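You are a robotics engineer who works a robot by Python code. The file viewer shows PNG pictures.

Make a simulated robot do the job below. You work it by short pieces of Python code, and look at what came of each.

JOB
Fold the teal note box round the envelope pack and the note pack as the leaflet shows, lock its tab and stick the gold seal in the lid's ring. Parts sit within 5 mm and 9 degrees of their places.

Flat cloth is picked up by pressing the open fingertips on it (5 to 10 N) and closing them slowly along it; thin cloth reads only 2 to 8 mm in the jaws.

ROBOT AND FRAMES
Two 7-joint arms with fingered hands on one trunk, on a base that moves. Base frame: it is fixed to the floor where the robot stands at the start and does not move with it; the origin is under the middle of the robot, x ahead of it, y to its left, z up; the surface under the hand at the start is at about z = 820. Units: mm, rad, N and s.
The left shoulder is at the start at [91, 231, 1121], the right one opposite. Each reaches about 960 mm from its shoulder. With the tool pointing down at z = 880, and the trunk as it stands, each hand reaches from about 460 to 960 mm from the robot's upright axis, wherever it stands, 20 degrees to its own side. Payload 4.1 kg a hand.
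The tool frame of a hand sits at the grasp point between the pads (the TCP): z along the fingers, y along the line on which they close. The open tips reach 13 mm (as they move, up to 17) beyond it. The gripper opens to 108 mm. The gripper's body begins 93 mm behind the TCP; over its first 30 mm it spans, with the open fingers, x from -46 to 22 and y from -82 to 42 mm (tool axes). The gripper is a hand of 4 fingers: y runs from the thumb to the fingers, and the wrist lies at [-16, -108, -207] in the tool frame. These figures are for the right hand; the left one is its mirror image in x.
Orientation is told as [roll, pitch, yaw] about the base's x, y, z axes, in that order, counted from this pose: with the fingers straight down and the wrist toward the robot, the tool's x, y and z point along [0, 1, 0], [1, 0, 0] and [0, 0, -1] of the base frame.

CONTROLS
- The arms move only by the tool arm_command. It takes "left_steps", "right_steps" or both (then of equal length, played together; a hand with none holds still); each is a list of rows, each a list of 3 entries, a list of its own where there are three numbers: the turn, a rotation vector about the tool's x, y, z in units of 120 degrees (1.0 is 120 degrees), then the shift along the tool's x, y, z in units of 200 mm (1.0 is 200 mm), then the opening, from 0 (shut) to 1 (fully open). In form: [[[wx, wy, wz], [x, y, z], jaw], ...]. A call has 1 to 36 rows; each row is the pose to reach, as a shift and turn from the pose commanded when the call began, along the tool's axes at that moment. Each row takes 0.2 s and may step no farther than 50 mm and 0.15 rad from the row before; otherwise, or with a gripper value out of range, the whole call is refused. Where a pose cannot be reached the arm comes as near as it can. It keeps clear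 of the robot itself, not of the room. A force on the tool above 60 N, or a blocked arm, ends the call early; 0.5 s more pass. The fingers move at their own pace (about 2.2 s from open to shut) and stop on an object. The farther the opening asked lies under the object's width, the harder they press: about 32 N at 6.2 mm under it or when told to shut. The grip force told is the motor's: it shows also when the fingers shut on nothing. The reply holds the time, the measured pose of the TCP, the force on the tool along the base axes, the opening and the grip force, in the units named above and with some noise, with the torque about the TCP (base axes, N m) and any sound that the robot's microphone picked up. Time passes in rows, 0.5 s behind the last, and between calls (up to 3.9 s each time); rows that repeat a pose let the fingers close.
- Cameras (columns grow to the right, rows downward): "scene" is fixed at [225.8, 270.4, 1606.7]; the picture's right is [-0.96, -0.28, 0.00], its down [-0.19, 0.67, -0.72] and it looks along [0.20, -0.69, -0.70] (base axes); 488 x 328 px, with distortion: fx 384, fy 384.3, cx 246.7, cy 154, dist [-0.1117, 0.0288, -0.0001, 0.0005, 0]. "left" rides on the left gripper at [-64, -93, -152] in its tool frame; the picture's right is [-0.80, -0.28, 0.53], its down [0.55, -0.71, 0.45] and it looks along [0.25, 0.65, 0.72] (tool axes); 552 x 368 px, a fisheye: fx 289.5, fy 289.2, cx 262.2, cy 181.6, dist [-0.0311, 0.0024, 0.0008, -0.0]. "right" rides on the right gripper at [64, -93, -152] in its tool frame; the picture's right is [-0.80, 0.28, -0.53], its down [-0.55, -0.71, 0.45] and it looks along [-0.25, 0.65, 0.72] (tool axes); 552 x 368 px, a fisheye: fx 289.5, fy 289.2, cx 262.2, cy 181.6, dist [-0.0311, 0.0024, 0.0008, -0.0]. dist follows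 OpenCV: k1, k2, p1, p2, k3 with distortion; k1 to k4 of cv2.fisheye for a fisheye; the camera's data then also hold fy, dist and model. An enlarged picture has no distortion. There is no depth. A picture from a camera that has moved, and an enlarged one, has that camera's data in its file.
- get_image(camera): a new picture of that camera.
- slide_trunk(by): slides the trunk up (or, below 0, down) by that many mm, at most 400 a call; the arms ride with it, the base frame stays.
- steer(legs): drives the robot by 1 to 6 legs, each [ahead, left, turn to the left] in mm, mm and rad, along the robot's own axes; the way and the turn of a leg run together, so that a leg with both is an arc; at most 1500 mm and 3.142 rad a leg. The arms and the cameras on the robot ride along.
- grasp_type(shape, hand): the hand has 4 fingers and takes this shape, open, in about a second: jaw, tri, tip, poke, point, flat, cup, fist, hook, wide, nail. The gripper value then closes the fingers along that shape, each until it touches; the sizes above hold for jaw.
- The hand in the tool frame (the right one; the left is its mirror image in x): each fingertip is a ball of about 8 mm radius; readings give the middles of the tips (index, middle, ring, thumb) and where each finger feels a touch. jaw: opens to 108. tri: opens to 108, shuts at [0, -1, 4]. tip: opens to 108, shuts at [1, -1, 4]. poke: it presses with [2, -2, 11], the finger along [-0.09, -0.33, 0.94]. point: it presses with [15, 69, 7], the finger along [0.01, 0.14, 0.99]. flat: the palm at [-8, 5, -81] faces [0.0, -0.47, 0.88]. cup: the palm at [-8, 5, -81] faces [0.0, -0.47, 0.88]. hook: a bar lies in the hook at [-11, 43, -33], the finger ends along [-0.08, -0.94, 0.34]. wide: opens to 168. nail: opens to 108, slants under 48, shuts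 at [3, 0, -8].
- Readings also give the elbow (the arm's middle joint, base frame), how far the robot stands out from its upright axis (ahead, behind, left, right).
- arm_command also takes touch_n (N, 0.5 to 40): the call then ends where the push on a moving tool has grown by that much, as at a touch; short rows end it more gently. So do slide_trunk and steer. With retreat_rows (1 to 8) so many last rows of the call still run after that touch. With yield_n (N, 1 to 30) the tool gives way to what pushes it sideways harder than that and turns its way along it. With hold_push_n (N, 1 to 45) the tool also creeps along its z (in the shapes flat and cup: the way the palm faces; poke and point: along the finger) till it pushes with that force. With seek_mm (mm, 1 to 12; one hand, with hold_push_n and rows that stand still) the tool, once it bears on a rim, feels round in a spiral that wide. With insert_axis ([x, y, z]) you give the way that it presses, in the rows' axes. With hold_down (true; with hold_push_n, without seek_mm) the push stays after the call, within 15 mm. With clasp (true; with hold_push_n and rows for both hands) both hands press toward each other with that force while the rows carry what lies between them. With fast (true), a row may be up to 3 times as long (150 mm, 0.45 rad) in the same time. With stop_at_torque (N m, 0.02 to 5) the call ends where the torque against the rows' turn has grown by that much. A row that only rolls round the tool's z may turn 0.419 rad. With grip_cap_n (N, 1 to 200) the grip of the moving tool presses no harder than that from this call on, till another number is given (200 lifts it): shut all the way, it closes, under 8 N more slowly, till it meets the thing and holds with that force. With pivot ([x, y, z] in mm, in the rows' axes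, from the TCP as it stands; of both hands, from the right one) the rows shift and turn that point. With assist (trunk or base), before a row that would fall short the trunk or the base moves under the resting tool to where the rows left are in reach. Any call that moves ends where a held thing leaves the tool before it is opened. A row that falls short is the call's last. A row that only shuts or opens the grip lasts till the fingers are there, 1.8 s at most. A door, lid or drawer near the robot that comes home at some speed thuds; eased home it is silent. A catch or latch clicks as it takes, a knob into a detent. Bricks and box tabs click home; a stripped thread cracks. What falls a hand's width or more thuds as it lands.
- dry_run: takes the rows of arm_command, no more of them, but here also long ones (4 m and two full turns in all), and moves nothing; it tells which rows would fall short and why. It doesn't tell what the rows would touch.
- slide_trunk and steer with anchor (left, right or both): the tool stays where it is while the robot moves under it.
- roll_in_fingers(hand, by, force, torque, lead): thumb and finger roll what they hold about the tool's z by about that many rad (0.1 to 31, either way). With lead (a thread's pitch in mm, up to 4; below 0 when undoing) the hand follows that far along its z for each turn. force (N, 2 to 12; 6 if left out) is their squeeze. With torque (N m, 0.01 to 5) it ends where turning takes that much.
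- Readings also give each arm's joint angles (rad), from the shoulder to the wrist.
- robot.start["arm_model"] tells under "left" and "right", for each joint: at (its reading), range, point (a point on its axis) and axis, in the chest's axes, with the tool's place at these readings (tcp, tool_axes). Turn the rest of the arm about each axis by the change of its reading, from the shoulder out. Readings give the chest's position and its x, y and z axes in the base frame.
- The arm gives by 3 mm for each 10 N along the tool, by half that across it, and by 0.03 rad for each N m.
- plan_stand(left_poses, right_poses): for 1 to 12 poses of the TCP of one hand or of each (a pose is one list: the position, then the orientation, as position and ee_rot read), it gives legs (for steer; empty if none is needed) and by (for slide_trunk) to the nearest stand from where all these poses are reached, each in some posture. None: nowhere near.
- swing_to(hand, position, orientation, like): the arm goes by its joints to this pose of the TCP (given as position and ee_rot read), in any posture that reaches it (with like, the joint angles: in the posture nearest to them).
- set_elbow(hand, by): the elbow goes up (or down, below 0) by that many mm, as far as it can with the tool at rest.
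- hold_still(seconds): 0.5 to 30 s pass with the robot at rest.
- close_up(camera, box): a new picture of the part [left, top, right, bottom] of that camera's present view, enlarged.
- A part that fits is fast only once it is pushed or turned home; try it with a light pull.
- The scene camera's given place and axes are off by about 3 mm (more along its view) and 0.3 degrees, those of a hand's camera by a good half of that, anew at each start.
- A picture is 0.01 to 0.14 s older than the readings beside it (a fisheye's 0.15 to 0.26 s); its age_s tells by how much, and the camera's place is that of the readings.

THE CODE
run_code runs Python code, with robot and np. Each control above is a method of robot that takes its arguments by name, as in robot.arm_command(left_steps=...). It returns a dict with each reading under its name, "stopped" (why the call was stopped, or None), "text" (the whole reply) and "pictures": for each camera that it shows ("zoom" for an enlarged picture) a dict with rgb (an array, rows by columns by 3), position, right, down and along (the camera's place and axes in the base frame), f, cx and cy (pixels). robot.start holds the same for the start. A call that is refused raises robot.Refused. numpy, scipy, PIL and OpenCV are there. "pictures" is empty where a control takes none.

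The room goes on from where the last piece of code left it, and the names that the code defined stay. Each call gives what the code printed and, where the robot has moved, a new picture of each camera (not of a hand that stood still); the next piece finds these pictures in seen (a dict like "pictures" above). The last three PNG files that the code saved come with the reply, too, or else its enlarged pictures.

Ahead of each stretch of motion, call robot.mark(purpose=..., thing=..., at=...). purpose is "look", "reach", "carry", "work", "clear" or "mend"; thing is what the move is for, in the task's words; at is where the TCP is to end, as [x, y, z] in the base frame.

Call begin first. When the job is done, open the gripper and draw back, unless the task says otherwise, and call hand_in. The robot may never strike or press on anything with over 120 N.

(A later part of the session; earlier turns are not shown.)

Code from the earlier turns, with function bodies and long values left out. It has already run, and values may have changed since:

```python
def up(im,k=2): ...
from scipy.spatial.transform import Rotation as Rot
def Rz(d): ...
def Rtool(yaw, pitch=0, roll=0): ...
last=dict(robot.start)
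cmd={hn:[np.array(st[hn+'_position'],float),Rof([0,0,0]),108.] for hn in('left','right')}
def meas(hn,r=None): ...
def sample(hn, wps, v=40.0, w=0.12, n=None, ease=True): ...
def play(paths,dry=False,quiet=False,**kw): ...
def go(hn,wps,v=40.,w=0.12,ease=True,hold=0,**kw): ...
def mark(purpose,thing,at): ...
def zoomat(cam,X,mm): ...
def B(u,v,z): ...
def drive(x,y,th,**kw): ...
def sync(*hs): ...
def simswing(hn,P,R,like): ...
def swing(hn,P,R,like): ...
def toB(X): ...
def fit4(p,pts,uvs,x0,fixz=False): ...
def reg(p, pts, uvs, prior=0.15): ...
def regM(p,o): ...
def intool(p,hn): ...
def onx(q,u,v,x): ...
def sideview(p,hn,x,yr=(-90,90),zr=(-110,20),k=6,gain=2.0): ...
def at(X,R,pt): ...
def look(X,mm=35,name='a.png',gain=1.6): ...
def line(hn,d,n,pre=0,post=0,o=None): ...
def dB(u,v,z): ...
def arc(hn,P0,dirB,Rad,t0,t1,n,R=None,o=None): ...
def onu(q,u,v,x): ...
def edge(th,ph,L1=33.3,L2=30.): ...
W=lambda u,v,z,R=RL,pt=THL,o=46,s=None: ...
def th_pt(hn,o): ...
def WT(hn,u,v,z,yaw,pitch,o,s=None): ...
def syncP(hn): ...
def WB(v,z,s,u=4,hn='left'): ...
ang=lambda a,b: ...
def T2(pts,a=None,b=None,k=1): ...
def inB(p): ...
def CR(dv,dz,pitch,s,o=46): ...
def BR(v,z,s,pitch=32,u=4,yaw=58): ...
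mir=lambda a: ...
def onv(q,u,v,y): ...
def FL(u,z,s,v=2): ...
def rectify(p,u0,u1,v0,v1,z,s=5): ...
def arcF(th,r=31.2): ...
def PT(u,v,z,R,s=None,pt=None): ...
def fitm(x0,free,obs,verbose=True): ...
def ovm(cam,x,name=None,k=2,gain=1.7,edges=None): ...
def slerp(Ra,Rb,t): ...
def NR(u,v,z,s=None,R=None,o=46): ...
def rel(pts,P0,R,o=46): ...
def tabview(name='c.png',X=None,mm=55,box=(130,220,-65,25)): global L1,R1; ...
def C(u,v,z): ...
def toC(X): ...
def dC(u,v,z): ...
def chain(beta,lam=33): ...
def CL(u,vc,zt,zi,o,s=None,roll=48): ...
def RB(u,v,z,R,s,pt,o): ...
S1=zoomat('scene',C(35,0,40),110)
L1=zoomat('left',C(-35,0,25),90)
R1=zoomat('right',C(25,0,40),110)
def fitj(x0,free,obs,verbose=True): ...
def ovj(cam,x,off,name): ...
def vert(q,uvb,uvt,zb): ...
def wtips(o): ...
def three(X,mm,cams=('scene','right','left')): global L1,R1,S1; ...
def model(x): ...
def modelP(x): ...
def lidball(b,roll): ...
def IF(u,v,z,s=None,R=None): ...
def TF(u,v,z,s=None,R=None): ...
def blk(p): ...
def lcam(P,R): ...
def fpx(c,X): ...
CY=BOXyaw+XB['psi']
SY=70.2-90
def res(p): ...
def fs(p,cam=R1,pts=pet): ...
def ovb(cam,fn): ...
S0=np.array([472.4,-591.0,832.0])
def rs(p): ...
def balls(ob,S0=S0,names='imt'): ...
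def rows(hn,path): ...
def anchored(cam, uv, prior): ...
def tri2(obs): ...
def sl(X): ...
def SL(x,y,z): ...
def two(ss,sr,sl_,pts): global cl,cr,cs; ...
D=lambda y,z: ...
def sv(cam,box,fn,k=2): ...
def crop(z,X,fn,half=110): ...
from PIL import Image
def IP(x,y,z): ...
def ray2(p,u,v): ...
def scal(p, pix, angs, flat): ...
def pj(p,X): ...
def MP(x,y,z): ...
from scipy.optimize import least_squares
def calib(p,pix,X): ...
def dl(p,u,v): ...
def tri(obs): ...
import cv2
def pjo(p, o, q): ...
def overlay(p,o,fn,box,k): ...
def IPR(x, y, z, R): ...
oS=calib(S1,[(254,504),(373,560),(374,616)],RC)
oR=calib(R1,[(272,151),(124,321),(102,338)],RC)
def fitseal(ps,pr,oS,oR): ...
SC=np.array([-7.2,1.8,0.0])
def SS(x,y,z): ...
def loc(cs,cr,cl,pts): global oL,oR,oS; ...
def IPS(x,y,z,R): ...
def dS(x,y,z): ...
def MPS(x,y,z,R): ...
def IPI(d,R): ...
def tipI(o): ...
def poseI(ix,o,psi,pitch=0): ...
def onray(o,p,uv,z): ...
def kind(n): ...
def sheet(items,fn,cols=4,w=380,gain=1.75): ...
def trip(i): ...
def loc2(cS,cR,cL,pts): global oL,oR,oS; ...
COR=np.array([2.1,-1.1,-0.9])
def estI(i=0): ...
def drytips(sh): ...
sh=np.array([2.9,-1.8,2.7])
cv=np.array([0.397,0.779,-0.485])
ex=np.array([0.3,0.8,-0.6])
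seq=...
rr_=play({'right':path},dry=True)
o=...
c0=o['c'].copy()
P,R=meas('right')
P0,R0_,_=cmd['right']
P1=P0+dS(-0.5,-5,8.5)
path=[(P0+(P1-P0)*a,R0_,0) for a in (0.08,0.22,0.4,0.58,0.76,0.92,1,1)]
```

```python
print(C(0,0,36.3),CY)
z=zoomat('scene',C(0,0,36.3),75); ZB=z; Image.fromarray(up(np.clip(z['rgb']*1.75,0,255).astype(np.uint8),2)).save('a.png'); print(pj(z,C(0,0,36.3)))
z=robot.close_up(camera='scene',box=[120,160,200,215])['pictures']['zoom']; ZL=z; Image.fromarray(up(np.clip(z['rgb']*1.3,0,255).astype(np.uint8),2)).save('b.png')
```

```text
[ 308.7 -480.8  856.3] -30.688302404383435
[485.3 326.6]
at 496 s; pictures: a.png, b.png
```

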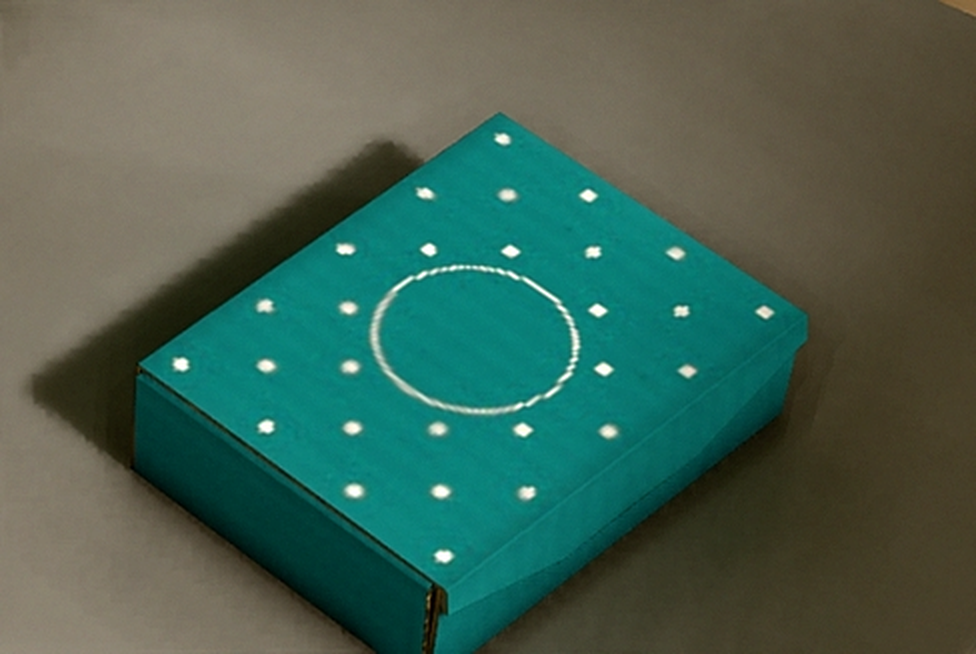

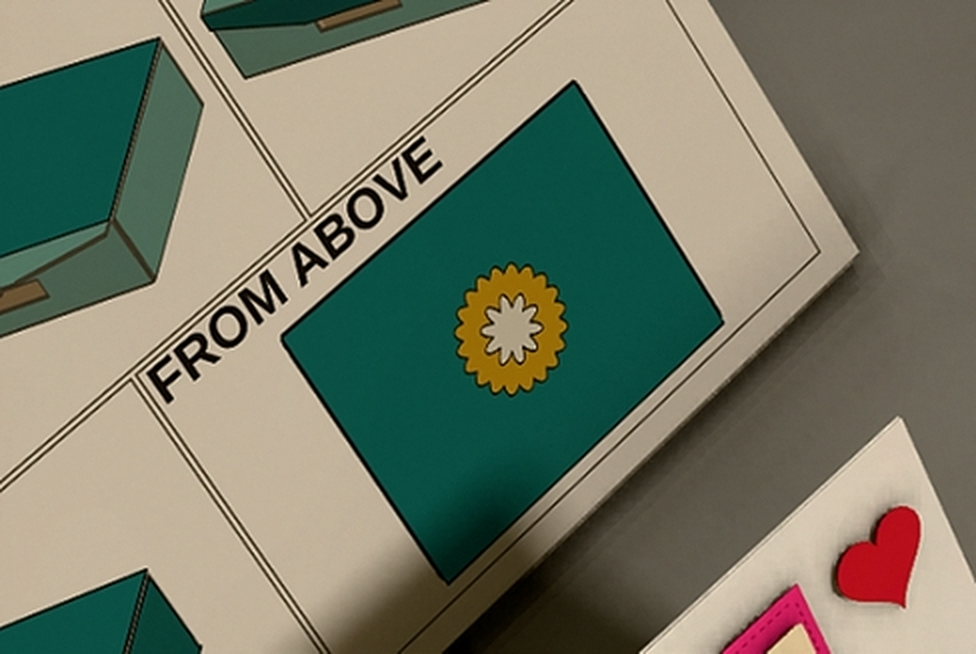

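```python
img=np.array(Image.open('a.png')).astype(float)
m=(img[...,0]>140)&(img[...,1]>170)&(img[...,2]>130)
from scipy import ndimage as ndi
lab,n=ndi.label(ndi.binary_closing(m,iterations=2)); dots=[]
def onplane(p,u,v,z):
    P,d=ray2(p,u,v); return P+d*(z-P[2])/d[2]
ZT=856.3
for i in range(1,n+1):
    yy,xx=np.nonzero(lab==i)
    if 40<len(xx)<300 and np.ptp(xx)<25 and np.ptp(yy)<25 and yy.mean()>100: dots.append(onplane(ZB,xx.mean()+0.5,yy.mean()+0.5,ZT))
    elif len(xx)>=300: ring=np.array([onplane(ZB,x+0.5,y+0.5,ZT) for x,y in zip(xx,yy)]); print('ring px',len(xx))
A=np.c_[2*ring[:,0],2*ring[:,1],np.ones(len(ring))]; s=np.linalg.lstsq(A,(ring[:,:2]**2).sum(1),rcond=None)[0]
RING=np.array([s[0],s[1],ZT]); print('ring',RING,np.sqrt(s[2]+s[:2]@s[:2]))
cor=[onplane(ZB,*p,ZT) for p in ((139,363),(500,113),(806,314),(447,588))]
e1=(cor[0]-cor[1])+(cor[3]-cor[2]); e2=(cor[0]-cor[3])+(cor[1]-cor[2]); print('yaw',np.degrees(np.arctan2(e1[1],e1[0]))-90,np.degrees(np.arctan2(e2[1],e2[0])),np.linalg.norm(e1)/2,np.linalg.norm(e2)/2)
LY=CY
def LD(x,y,z):
    c,s_=np.cos(np.radians(LY)),np.sin(np.radians(LY)); return RING+np.array([y*c-x*s_,y*s_+x*c,z])
def ld(X):
    c,s_=np.cos(np.radians(LY)),np.sin(np.radians(LY)); d=np.array(X,float)-RING; return np.array([-d[0]*s_+d[1]*c,d[0]*c+d[1]*s_,d[2]])
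print(np.round([ld(d)[:2] for d in dots],1).tolist()); print(np.round([ld(c) for c in cor],1))
src=np.float32([(282,337),(574,81),(723,322),(448,583)]); W_,H_=np.linalg.norm(e1)/2*9,np.linalg.norm(e2)/2*9
M=cv2.getPerspectiveTransform(src,np.float32([(0,0),(W_,0),(W_,H_),(0,H_)])); Image.fromarray(cv2.warpPerspective(np.array(Image.open('b.png')),M,(int(W_),int(H_)),flags=cv2.INTER_CUBIC)).save('c.png')
```

```text
ring px 1254
ring px 593
ring [ 310.1 -476.6  856.3] 22.680887543186273
yaw -30.77447046259112 -30.629571431317004 122.26786427355118 93.54885452966296
[[-54.4, 40.2], [-27.0, 40.2], [-40.8, 26.5], [-54.4, 13.4], [0.4, 40.2], [-13.6, 26.8], [-27.0, 13.4], [-40.8, 0.1], [-54.5, -13.3], [-18.2, 13.9], [-21.0, 8.8], [-6.2, 22.2], [27.5, 40.1], [14.0, 26.6], [-27.0, -13.2], [-40.7, -26.5], [-54.4, -39.8], [54.9, 40.2], [41.2, 26.6], [27.6, 13.3], [-13.6, -26.5], [-27.0, -39.9], [0.2, -23.2], [54.9, 13.5], [41.2, 0.0], [27.6, -13.3], [14.0, -26.5], [0.4, -40.0], [55.0, -13.3], [41.2, -26.6], [27.6, -39.9], [55.0, -39.9]]
[[ 61.6  47.1   0. ]
 [-60.8  46.8   0. ]
 [-60.8 -46.6   0. ]
 [ 61.3 -46.5   0. ]]
at 496 s; pictures: c.png
```

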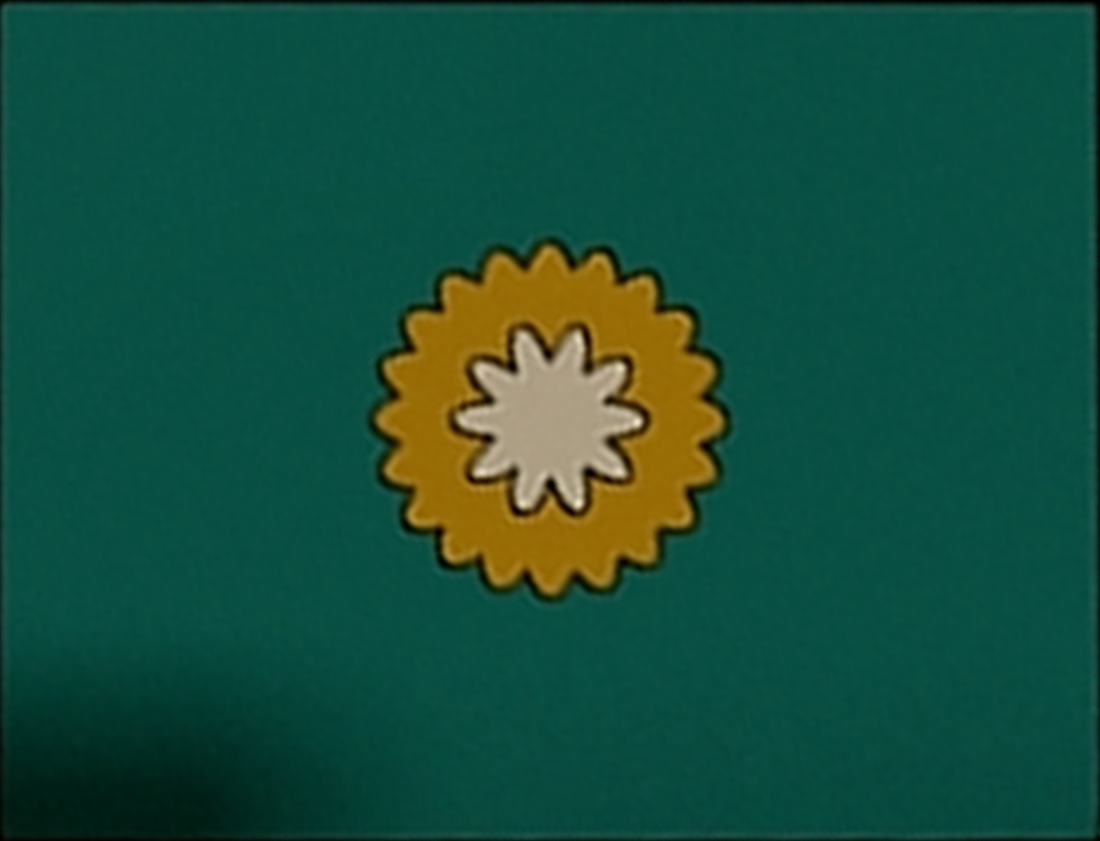

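```python
print(cmd['right'], cmd['left'])
print(meas('right'))
```

```text
[array([ 486.1, -605.3,  848.9]), array([[-0.1,  0.9, -0.5],
       [ 1. ,  0.1, -0.1],
       [ 0. , -0.5, -0.9]]), 0] [array([ 282.8, -250.3,  915. ]), array([[ 0.4, -0.6,  0.6],
       [-0.2, -0.8, -0.6],
       [ 0.9,  0.1, -0.5]]), 104.0]
(array([ 486.7, -606.7,  848.2]), array([[-0.1,  0.9, -0.5],
       [ 1. ,  0.1, -0.1],
       [ 0. , -0.5, -0.9]]))
at 496 s; pictures: none, as the robot has not moved
```

```python
three(meas('right')[0]+np.array([-5,-10,-5]),45)
print(sl(meas('right')[0]), ld(meas('right')[0]), ld(SL(0,0,0)), S0, SY, LY)
print(last['text'])
```

```text
[-9.9 18.8 16.2] [-21.7 218.3  -8.1] [-15.5 198.  -24.3] [ 472.4 -591.   832. ] -19.799999999999997 -30.688302404383435
time_s: 496.3
left_position: [281.1, -249.7, 915.1]
left_ee_rot: [1.099, -0.08, -2.28]
left_ft_force: [-0.1, -0.7, 0.0]
left_torque: [0.0, 0.03, -0.01]
left_opening: 103.8
left_grip_force: 0.1
left_shape: tip
left_fingertips: [[-0.7, 57.7, 3.4], [10.6, -3.2, -51.3], [26.9, -8.1, -59.9], [6.9, -58.9, 3.3]]
left_joint angles: [0.246, 1.457, -0.916, 2.41, 0.037, 0.054, -0.295]
left_elbow: [95.0, 258.7, 1096.3]
right_position: [486.7, -606.7, 848.2]
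right_ee_rot: [0.001, 0.503, 0.107]
right_ft_force: [-0.6, -0.2, 0.2]
right_torque: [0.0, -0.02, -0.03]
right_opening: 4.9
right_grip_force: 4.7
right_shape: tip
right_fingertips: [[2.0, 7.1, 3.3], [-8.7, -2.6, -61.2], [-27.1, -5.7, -68.8], [1.3, -7.4, 2.5]]
right_touch: [[1.1, 1.0, 1.7], -, -, [0.1, 0.0, 2.6]]
right_joint angles: [1.429, 0.431, -1.379, 0.925, 1.517, -1.276, 0.367]
right_elbow: [153.3, -678.5, 1130.1]
right joints allow a turn about the tool's z of: [1.047, -0.349]
trunk travel left (down, up): [-664.0, 276.0]
robot x, y, heading: [-218.3, -285.7, -0.297]
stands out: [859.0, 289.0, 686.0, 341.0]
chest position: [-213.9, -286.8, 1154.9]
chest axes: [[0.9547, -0.2977, -0.004], [0.2977, 0.9547, -0.0014], [0.0042, 0.0002, 1.0]]
at 496 s; pictures: a.png, b.png, c.png
```

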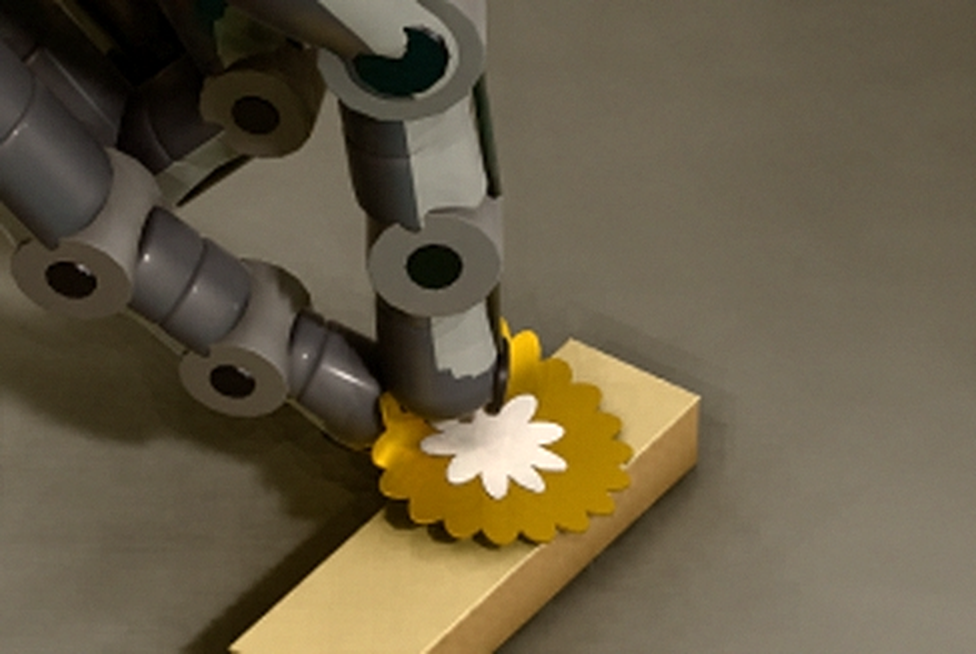

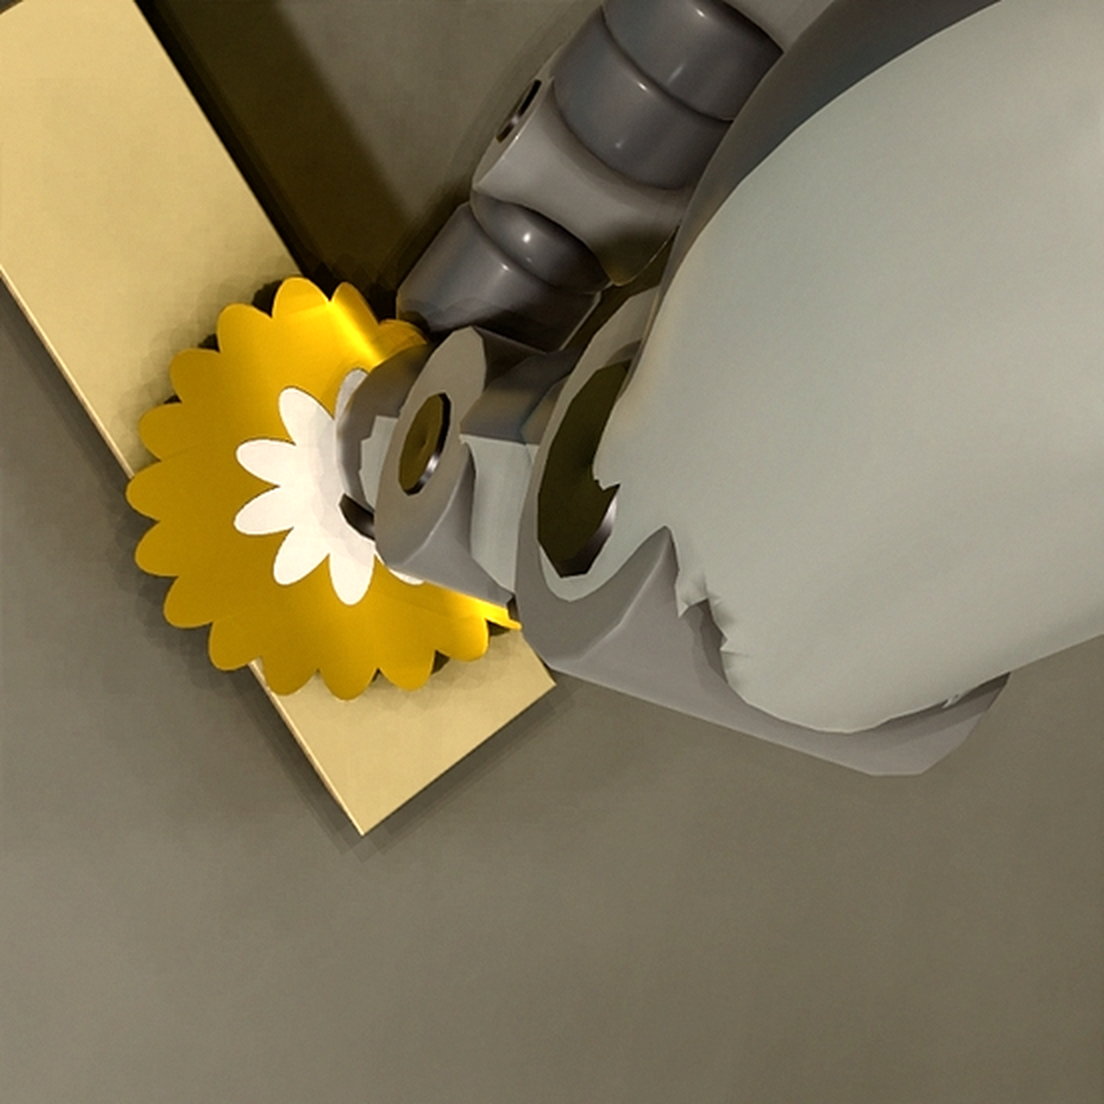

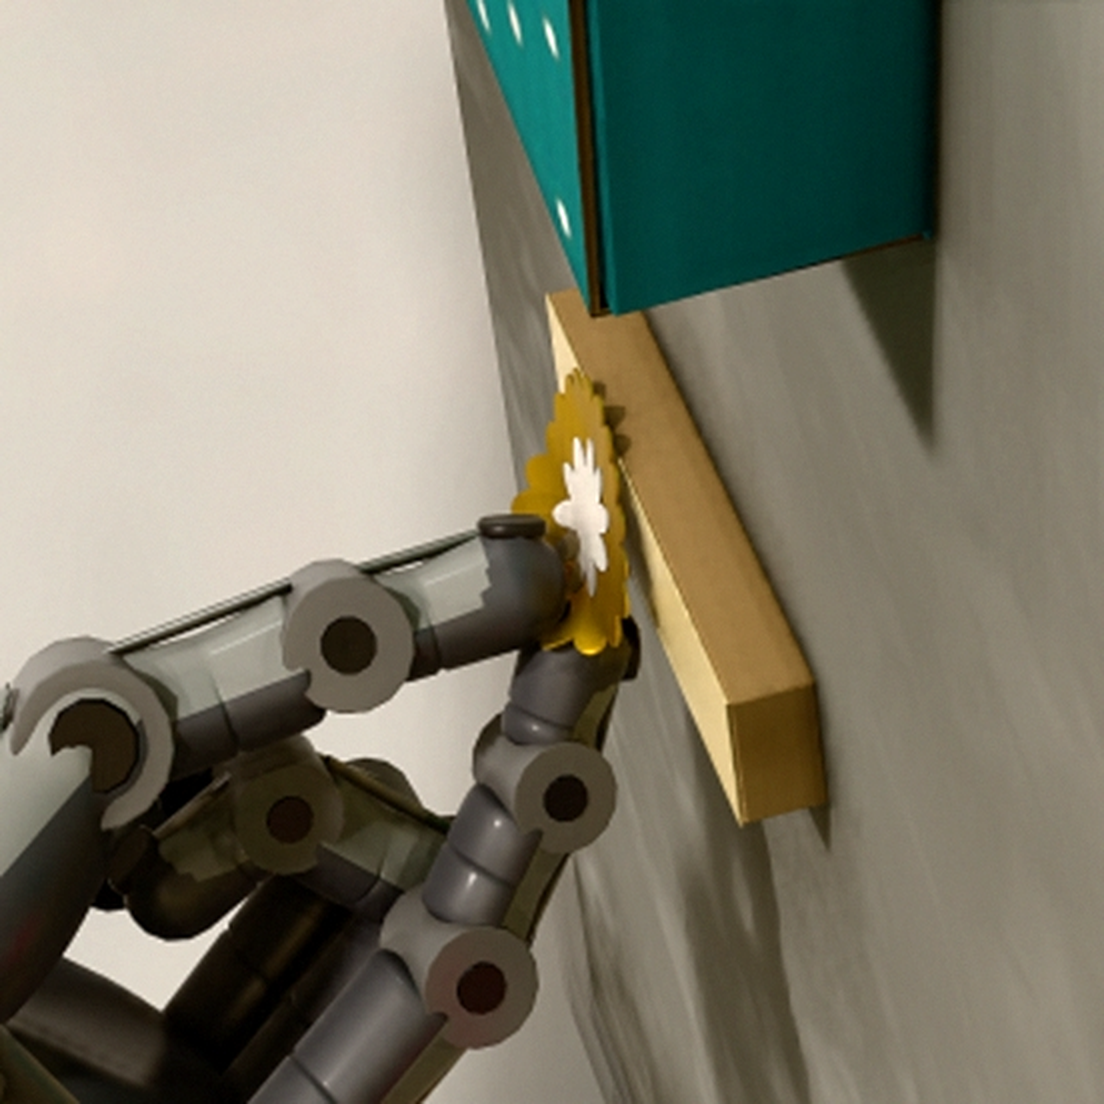

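```python
P=cmd['right'][0].copy(); R=cmd['right'][1].copy()
T=P+np.array([-3,1,22.])
go('right',[(T,R,0)],v=2.5,dry=True)
mark('carry','gold seal',T)
r=go('right',[(T,R,0)],v=2.5,hold=2)
three(meas('right')[0]+np.array([-5,-5,-10]),45)
```

```text
every row is in reach
right fingertips at the last pose, as now bent (base frame): [[488.0, -601.0, 865.0], [511.0, -610.0, 926.0], [515.0, -628.0, 934.0], [476.0, -604.0, 873.0]]
t 498.7 stopped None
right [483.9, -604.4, 870.6] rot [ 0.1 28.8  6.1] F [-0.6, 0.4, 0.0] T [0.01, 0.0, 0.03] open 4.9 grip 4.6
   tips [[2.0, 7.1, 3.3], [-8.7, -2.6, -61.2], [-27.1, -5.7, -68.8], [1.3, -7.4, 2.5]] cmd-meas [-0.8  0.1  0.3]
  > left_mean force: [0.09, -0.02, 0.13]
  > right_mean force: [-0.04, 0.11, -0.17]
  > right_touch: [[0.5, 0.6, 3.3], -, -, [1.7, 0.3, 3.0]]
  > right joints allow a turn about the tool's z of: [1.047, -0.349]
at 499 s; pictures: scene, right, a.png, b.png, c.png
```

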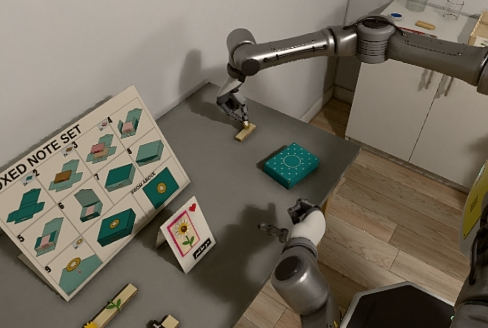

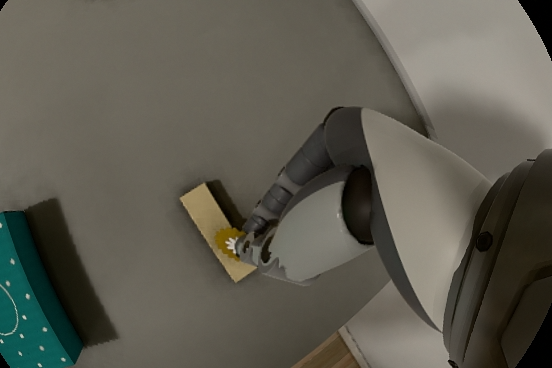

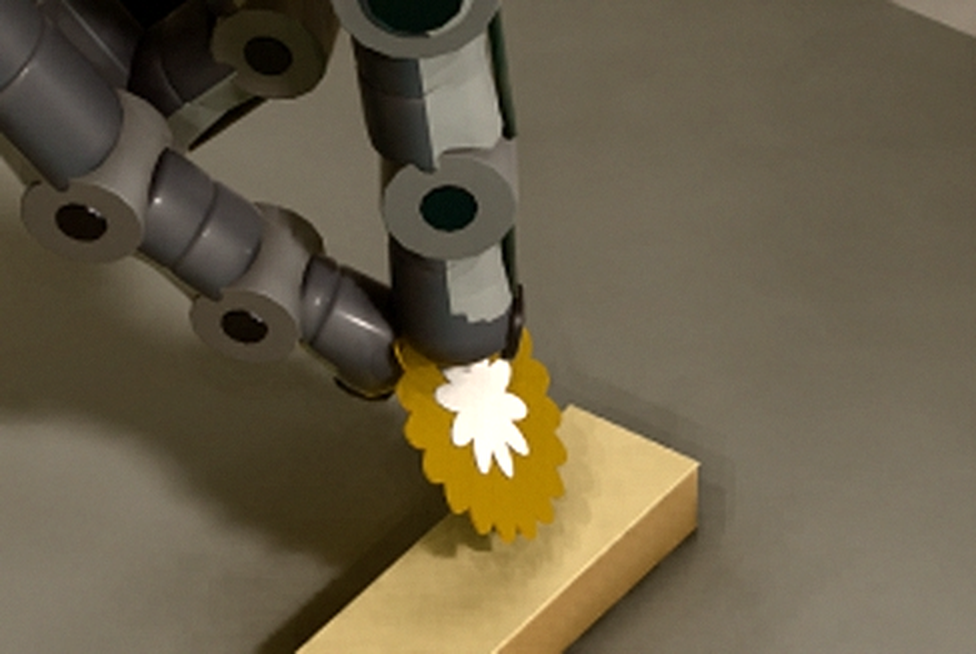

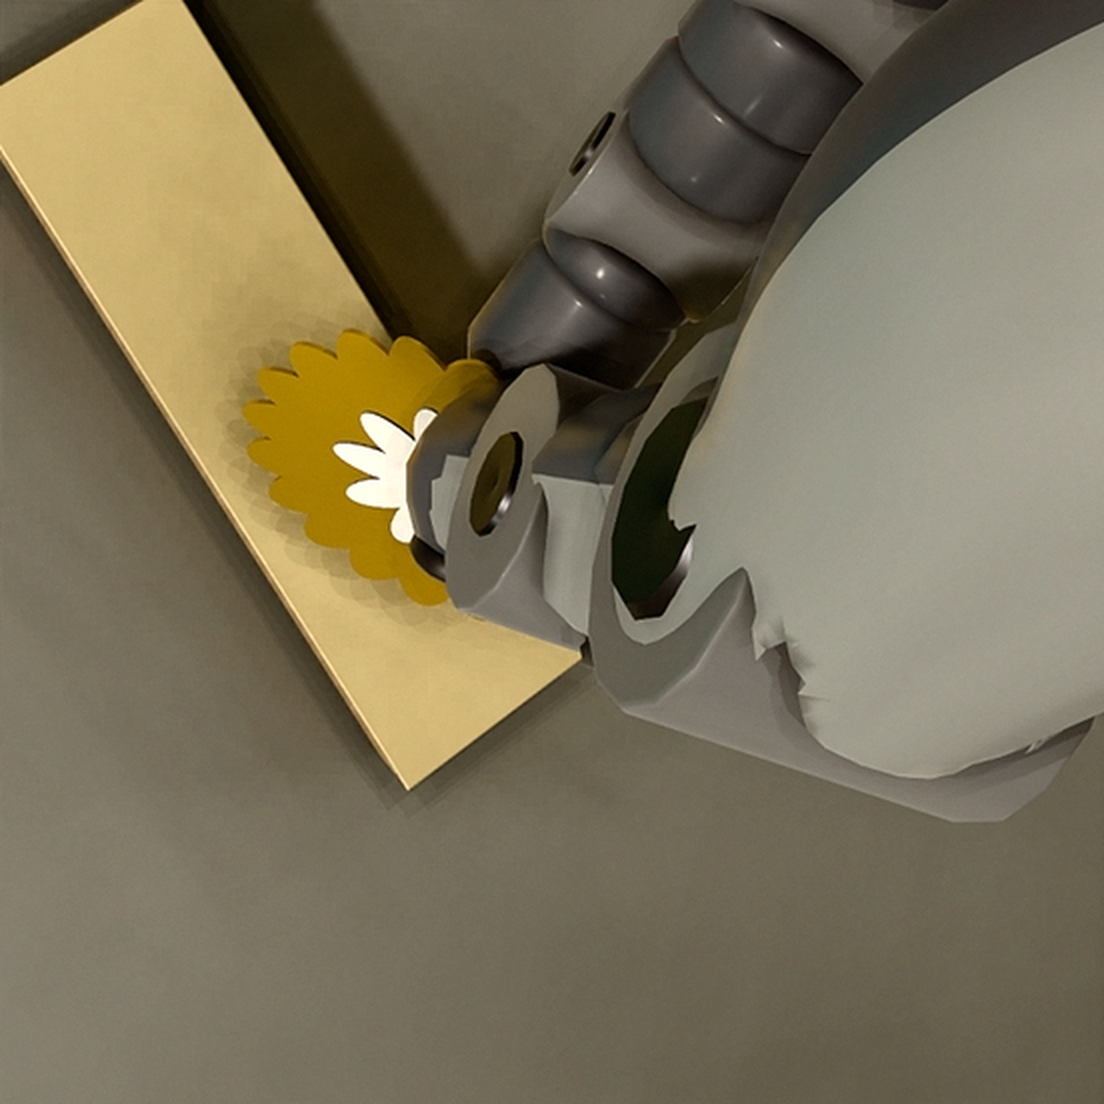

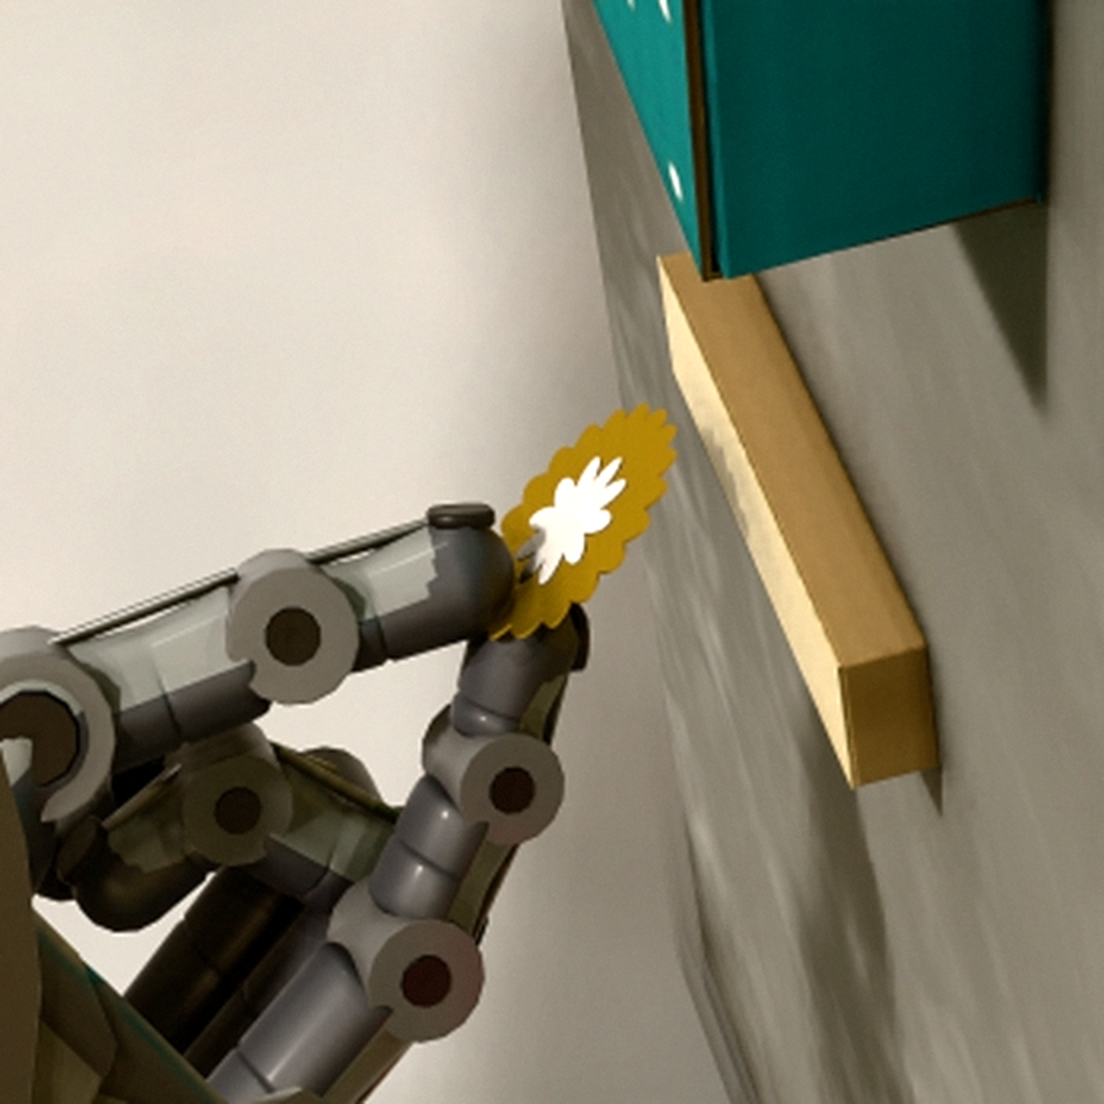

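```python
PIN=np.array([0.7,0.5,2.3])
def tcp_for(pin,R): return np.array(pin)-R@PIN
Ra=Rtool(SY+27,-29,0); Rb=Rtool(LY+27,-29,0)
w=[(tcp_for(LD(-18,180,34),slerp(Ra,Rb,0.2)),slerp(Ra,Rb,0.2),0),(tcp_for(LD(-8,85,50),slerp(Ra,Rb,0.65)),slerp(Ra,Rb,0.65),0),(tcp_for(LD(0,0,43),Rb),Rb,0)]
p=sample('right',w,v=12,w=0.05); print(len(p))
go('right',w,v=12,w=0.05,dry=True)
for pitch in (-29,-15,0,8):
    Rq=Rtool(LY+27,pitch,0)
    r=robot.dry_run(right_steps=rows('right',[(w[-1][0],Rb,0),(tcp_for(LD(5,12,11),Rq),Rq,0)])); print(pitch,r['text'][:400])
```

```text
21
every row is in reach
right fingertips at the last pose, as now bent (base frame): [[318.0, -473.0, 895.0], [338.0, -486.0, 956.0], [339.0, -504.0, 964.0], [306.0, -473.0, 903.0]]
-29 every row is in reach
right fingertips at the last pose, as now bent (base frame): [[331.0, -475.0, 863.0], [351.0, -488.0, 924.0], [352.0, -506.0, 932.0], [319.0, -475.0, 871.0]]
-15 every row is in reach
right fingertips at the last pose, as now bent (base frame): [[331.0, -475.0, 864.0], [337.0, -487.0, 929.0], [336.0, -505.0, 937.0], [318.0, -475.0, 869.0]]
0 every row is in reach
right fingertips at the last pose, as now bent (base frame): [[332.0, -475.0, 866.0], [320.0, -485.0, 930.0], [317.0, -503.0, 938.0], [318.0, -475.0, 867.0]]
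8 every row is in reach
right fingertips at the last pose, as now bent (base frame): [[332.0, -475.0, 867.0], [312.0, -485.0, 929.0], [307.0, -502.0, 936.0], [318.0, -475.0, 866.0]]
at 499 s; pictures: scene
```

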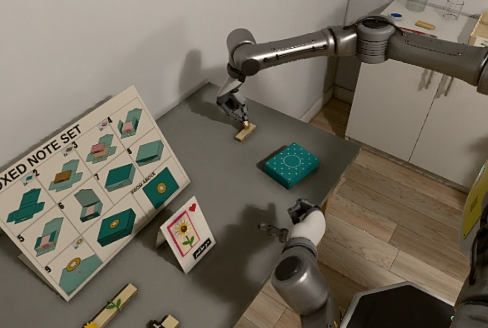

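```python
mark('carry','gold seal',w[-1][0])
r=go('right',w,v=12,w=0.05,hold=2)
three(LD(0,0,15),50)
print(ld(meas('right')[0]+meas('right')[1]@PIN))
```

```text
t 503.4 stopped None
right [312.4, -474.9, 900.1] rot [ 0.5 28.4 -4.2] F [-0.1, 0.2, -0.9] T [-0.04, -0.03, -0.01] open 1.0 grip 4.4
   tips [[1.9, 6.9, 3.6], [-8.7, -2.6, -61.2], [-27.1, -5.7, -68.8], [1.1, -5.8, 3.5]] cmd-meas [-1.7 -2.4  1.5]
  > left_mean force: [0.07, 0.11, -0.07]
  > right_mean force: [0.16, -0.1, 0.25]
  > right_touch: [[1.3, 0.3, 2.9], -, -, [1.0, -0.6, 2.4]]
  > right joints allow a turn about the tool's z of: [2.269, -2.443]
[ 3.   0.2 41.5]
at 503 s; pictures: scene, right, a.png, b.png, c.png
```

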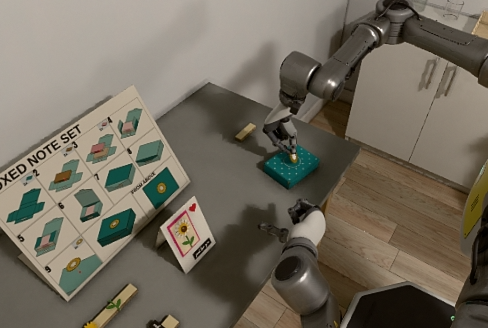

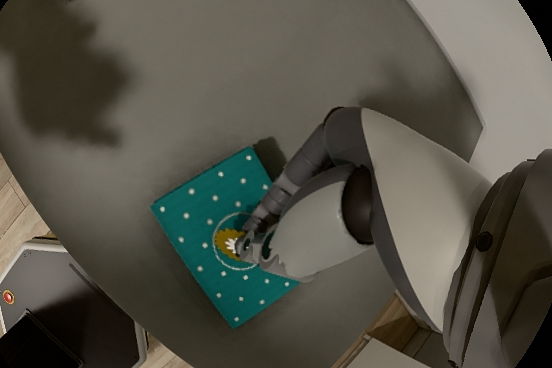

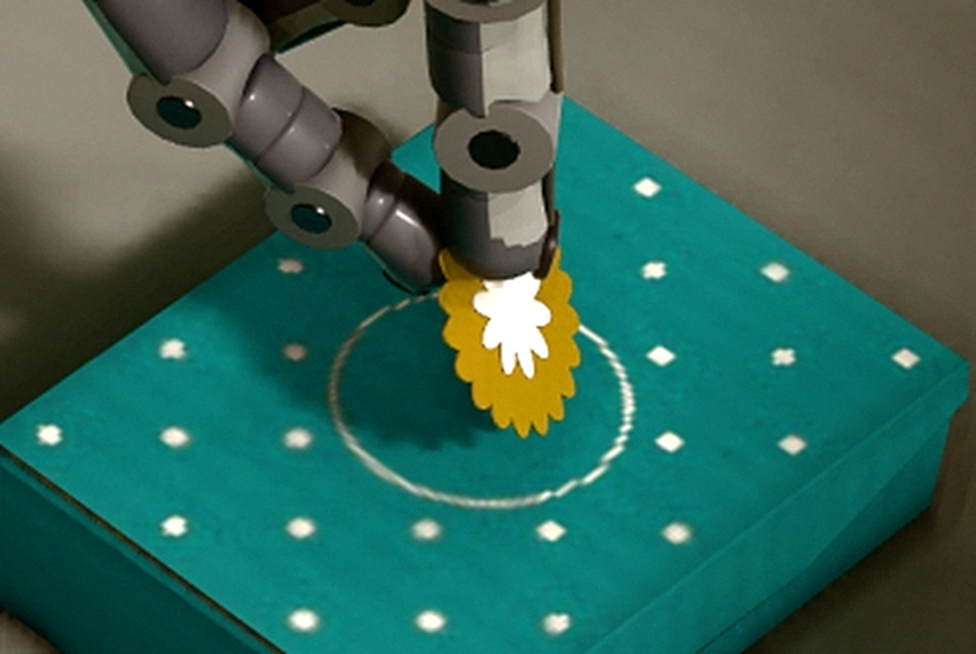

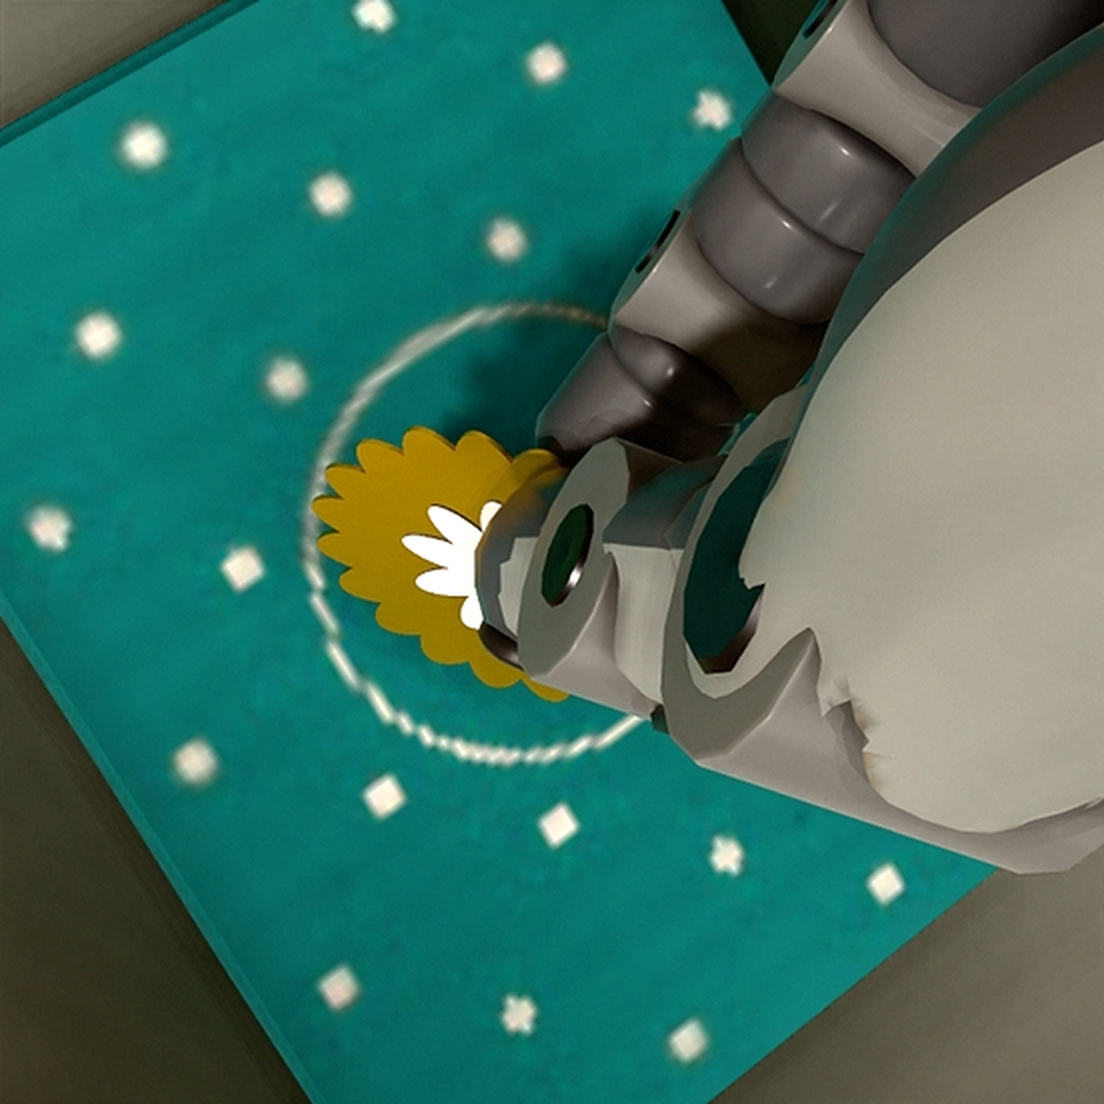

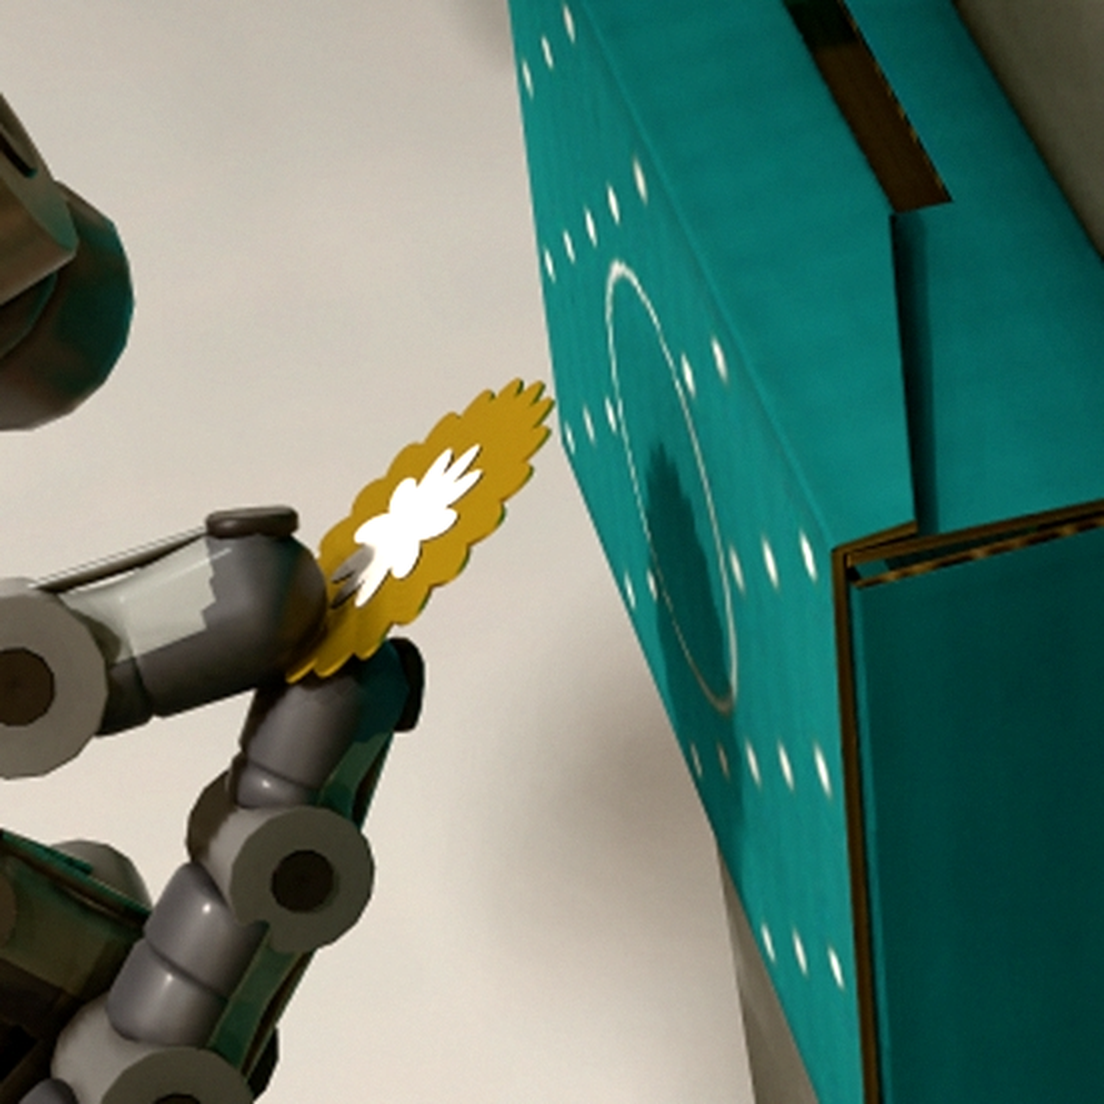

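```python
from scipy import ndimage as ndi
DOTS=[(0.2+13.67*i,13.35*j) for i in range(-4,5) for j in range(-3,4) if (i+j)%2 and np.hypot(13.67*i,13.35*j)>26]
def blobs(p):
    im=p['rgb'].astype(float); r_=im[...,0]
    m=r_>max(35,0.0)
    lab,n=ndi.label(m); out=[]
    for k,s_ in enumerate(ndi.find_objects(lab),1):
        mm=lab[s_]==k
        if 6<mm.sum()<900 and s_[0].start>0 and s_[1].start>0 and s_[0].stop<im.shape[0] and s_[1].stop<im.shape[1] and max(mm.shape)<45:
            ww=(r_[s_]-25)*mm; yy,xx=np.mgrid[s_]
            out.append(((xx*ww).sum()/ww.sum()*2+0.5,(yy*ww).sum()/ww.sum()*2+0.5))
    return np.array(out)
def adj(p,x):
    Rr=Rot.from_rotvec(x[3:6]).as_matrix(); q=dict(p)
    q['position']=np.array(p['position'])+x[:3]
    for k in('right','down','along'): q[k]=Rr@np.array(p[k])
    return q
def lcal(p,verbose=True):
    B=blobs(p); X=np.array([LD(x,y,0) for x,y in DOTS]); U=np.array([pj(p,x) for x in X])
    # best shift
    best=None
    for b in B:
        for u in U:
            s_=b-u
            if np.linalg.norm(s_)<70:
                d=np.linalg.norm(B[:,None]-(U+s_)[None],axis=2).min(1); sc=np.minimum(d,20).sum()+0.05*np.linalg.norm(s_)
                if best is None or sc<best[0]: best=(sc,s_)
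    U2=U+best[1]; q=p
    for it,th in enumerate((20,10,7)):
        d=np.linalg.norm(B[:,None]-U2[None],axis=2); j=d.argmin(1); ok=d.min(1)<th
        f=lambda x:np.concatenate([(np.array([pj(adj(p,x),X[k]) for k in j[ok]])-B[ok]).ravel()/1.5,x[:3]/3,x[3:]/0.008])
        s_=least_squares(f,np.zeros(6),x_scale=[1,1,1,.003,.003,.003]); q=adj(p,s_.x); U2=np.array([pj(q,x) for x in X])
    if verbose: print('n',ok.sum(),'of',len(B),'shift',best[1],'x',s_.x[:3],np.degrees(s_.x[3:]),'rms',np.sqrt(np.mean(s_.fun[:-6]**2))*1.5)
    return q
Sc,Rc,Lc=lcal(S1),lcal(R1),lcal(L1)
for nm,a,b,c in (('tipA',(524,437),(313,505),(541,381)),('tipB',(542,434),(318,545),(520,380)),('petA',(510,374),(430,506),(479,445)),('petB',(530,377),(403,540),(450,450))):
    print(nm,[np.round(ld(tri(o)[0]),1).tolist()+[round(tri(o)[1],2)] for o in ([ray2(Sc,*a),ray2(Rc,*b)],[ray2(Sc,*a),ray2(Lc,*c)],[ray2(Sc,*a),ray2(Rc,*b),ray2(Lc,*c)])])
print(ld(Sc['position']),ld(Rc['position']),ld(Lc['position']))
```

```text
n 22 of 28 shift [-0.8 -0.5] x [-0.5  0.2  0.1] [-0. -0. -0.] rms 0.5589106052929921
n 17 of 22 shift [ 6.8 42.5] x [2.2 1.2 0.6] [ 0.4 -0.3  0.1] rms 0.8880732711702033
n 26 of 40 shift [-23.2 -26.7] x [ 1.4  3.5 -0. ] [0.1 0.1 0.2] rms 0.7903538760809264
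tipA [[17.7, -20.2, 18.3, np.float64(1.67)], [8.9, -20.5, 12.5, np.float64(3.84)], [13.7, -21.4, 13.9, np.float64(6.37)]]
tipB [[14.3, -21.4, 17.4, np.float64(1.33)], [9.0, -22.6, 14.7, np.float64(2.85)], [11.8, -22.6, 15.3, np.float64(4.73)]]
petA [[12.1, -11.7, 21.8, np.float64(1.9)], [6.5, -13.4, 19.1, np.float64(2.82)], [9.4, -12.9, 19.7, np.float64(5.09)]]
petB [[11.3, -15.3, 23.2, np.float64(1.6)], [8.5, -17.1, 22.6, np.float64(1.56)], [10.0, -16.3, 22.6, np.float64(3.19)]]
[ 599.3 -454.2  750.5] [ 58.3 -34.2 223.5] [ 304.4 -287.4   63.5]
at 503 s; pictures: none, as the robot has not moved
```

```python
def sealpts(x,rs,rp,ph):
    # x: centre(3) in lid frame, tilt rotvec(2) , spin
    Rm=Rot.from_rotvec([x[3],x[4],0]).as_matrix()@Rot.from_euler('z',x[5]).as_matrix()
    a=np.radians(np.arange(20)*18+ph); b=np.radians(np.arange(10)*36)
    A=np.c_[rs*np.cos(a),rs*np.sin(a),0*a]@Rm.T+x[:3]; B=np.c_[rp*np.cos(b),rp*np.sin(b),0*b]@Rm.T+x[:3]
    return A,B,Rm
def pjl(p,A): return np.array([pj(p,LD(*a)) for a in A])
def sealfit(obs,x0s,free=True,g=(20,10.5,0)):
    res=[]
    for x0 in x0s:
        def f(y):
            gg=y[6:9] if free else g
            A,B,_=sealpts(y[:6],*gg); out=[]
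            for p,sc,pe,wt in obs:
                for pts,M in ((sc,A),(pe,B)):
                    if len(pts):
                        U=pjl(p,M); d=np.array(pts,float)[:,None]-U[None]; k=np.linalg.norm(d,axis=2).argmin(1); out.append(d[np.arange(len(pts)),k].ravel()*wt)
            return np.concatenate(out)
        s_=least_squares(f,np.r_[x0,g] if free else np.array(x0,float),loss='soft_l1',f_scale=4,x_scale=np.r_[1,1,1,.05,.05,.05,1,1,3][:9 if free else 6])
        res.append((s_.cost,s_.x,np.sqrt(np.mean(s_.fun**2))))
    res.sort(key=lambda t:t[0]); return res
obs=[(Sc,[(574,290),(579,328),(579,362),(575,395),(560,420),(542,434),(524,437),(501,428),(477,408),(458,375),(445,338)],[(510,374),(530,377),(546,358),(550,317),(488,345),(474,305)],1),
(Rc,[(471,430),(414,427),(363,440),(328,464),(313,505),(318,545),(342,585),(381,624),(434,660),(494,686)],[(487,502),(430,506),(403,540),(417,583),(468,627)],1),
(Lc,[(520,380),(541,381),(553,400),(549,435),(533,472),(504,520),(467,568),(491,391),(456,412),(418,443)],[(450,450),(479,445),(483,473),(456,516),(405,577),(360,604),(335,605),(358,533),(405,478)],1)]
res=sealfit(obs,[[4,-9,27,np.radians(55)*np.sin(np.radians(az)),-np.radians(55)*np.cos(np.radians(az)),np.radians(s)] for az in (70,90) for s in (0,9,18,27)])
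for c,x,rm in res[:4]:
    print(round(c,1),round(rm,2),np.round(x[:3],1),'tilt',np.degrees(np.hypot(x[3],x[4])).round(1),'az up',np.degrees(np.arctan2(x[3],-x[4])).round(1),'spin',np.degrees(x[5]).round(1),x[6:])
```

```text
345.7 3.07 [ 5.  -7.6 27.6] tilt 56.8 az up 65.9 spin -14.4 [19.7 10.8 19.3]
345.7 3.07 [ 5.  -7.6 27.6] tilt 56.8 az up 65.9 spin 21.6 [ 19.7  10.8 -16.7]
345.7 3.07 [ 5.  -7.6 27.6] tilt 56.8 az up 65.9 spin -14.4 [19.7 10.8  1.3]
345.7 3.07 [ 5.  -7.6 27.6] tilt 56.8 az up 65.9 spin -14.4 [19.7 10.8  1.3]
at 503 s; pictures: none, as the robot has not moved
```

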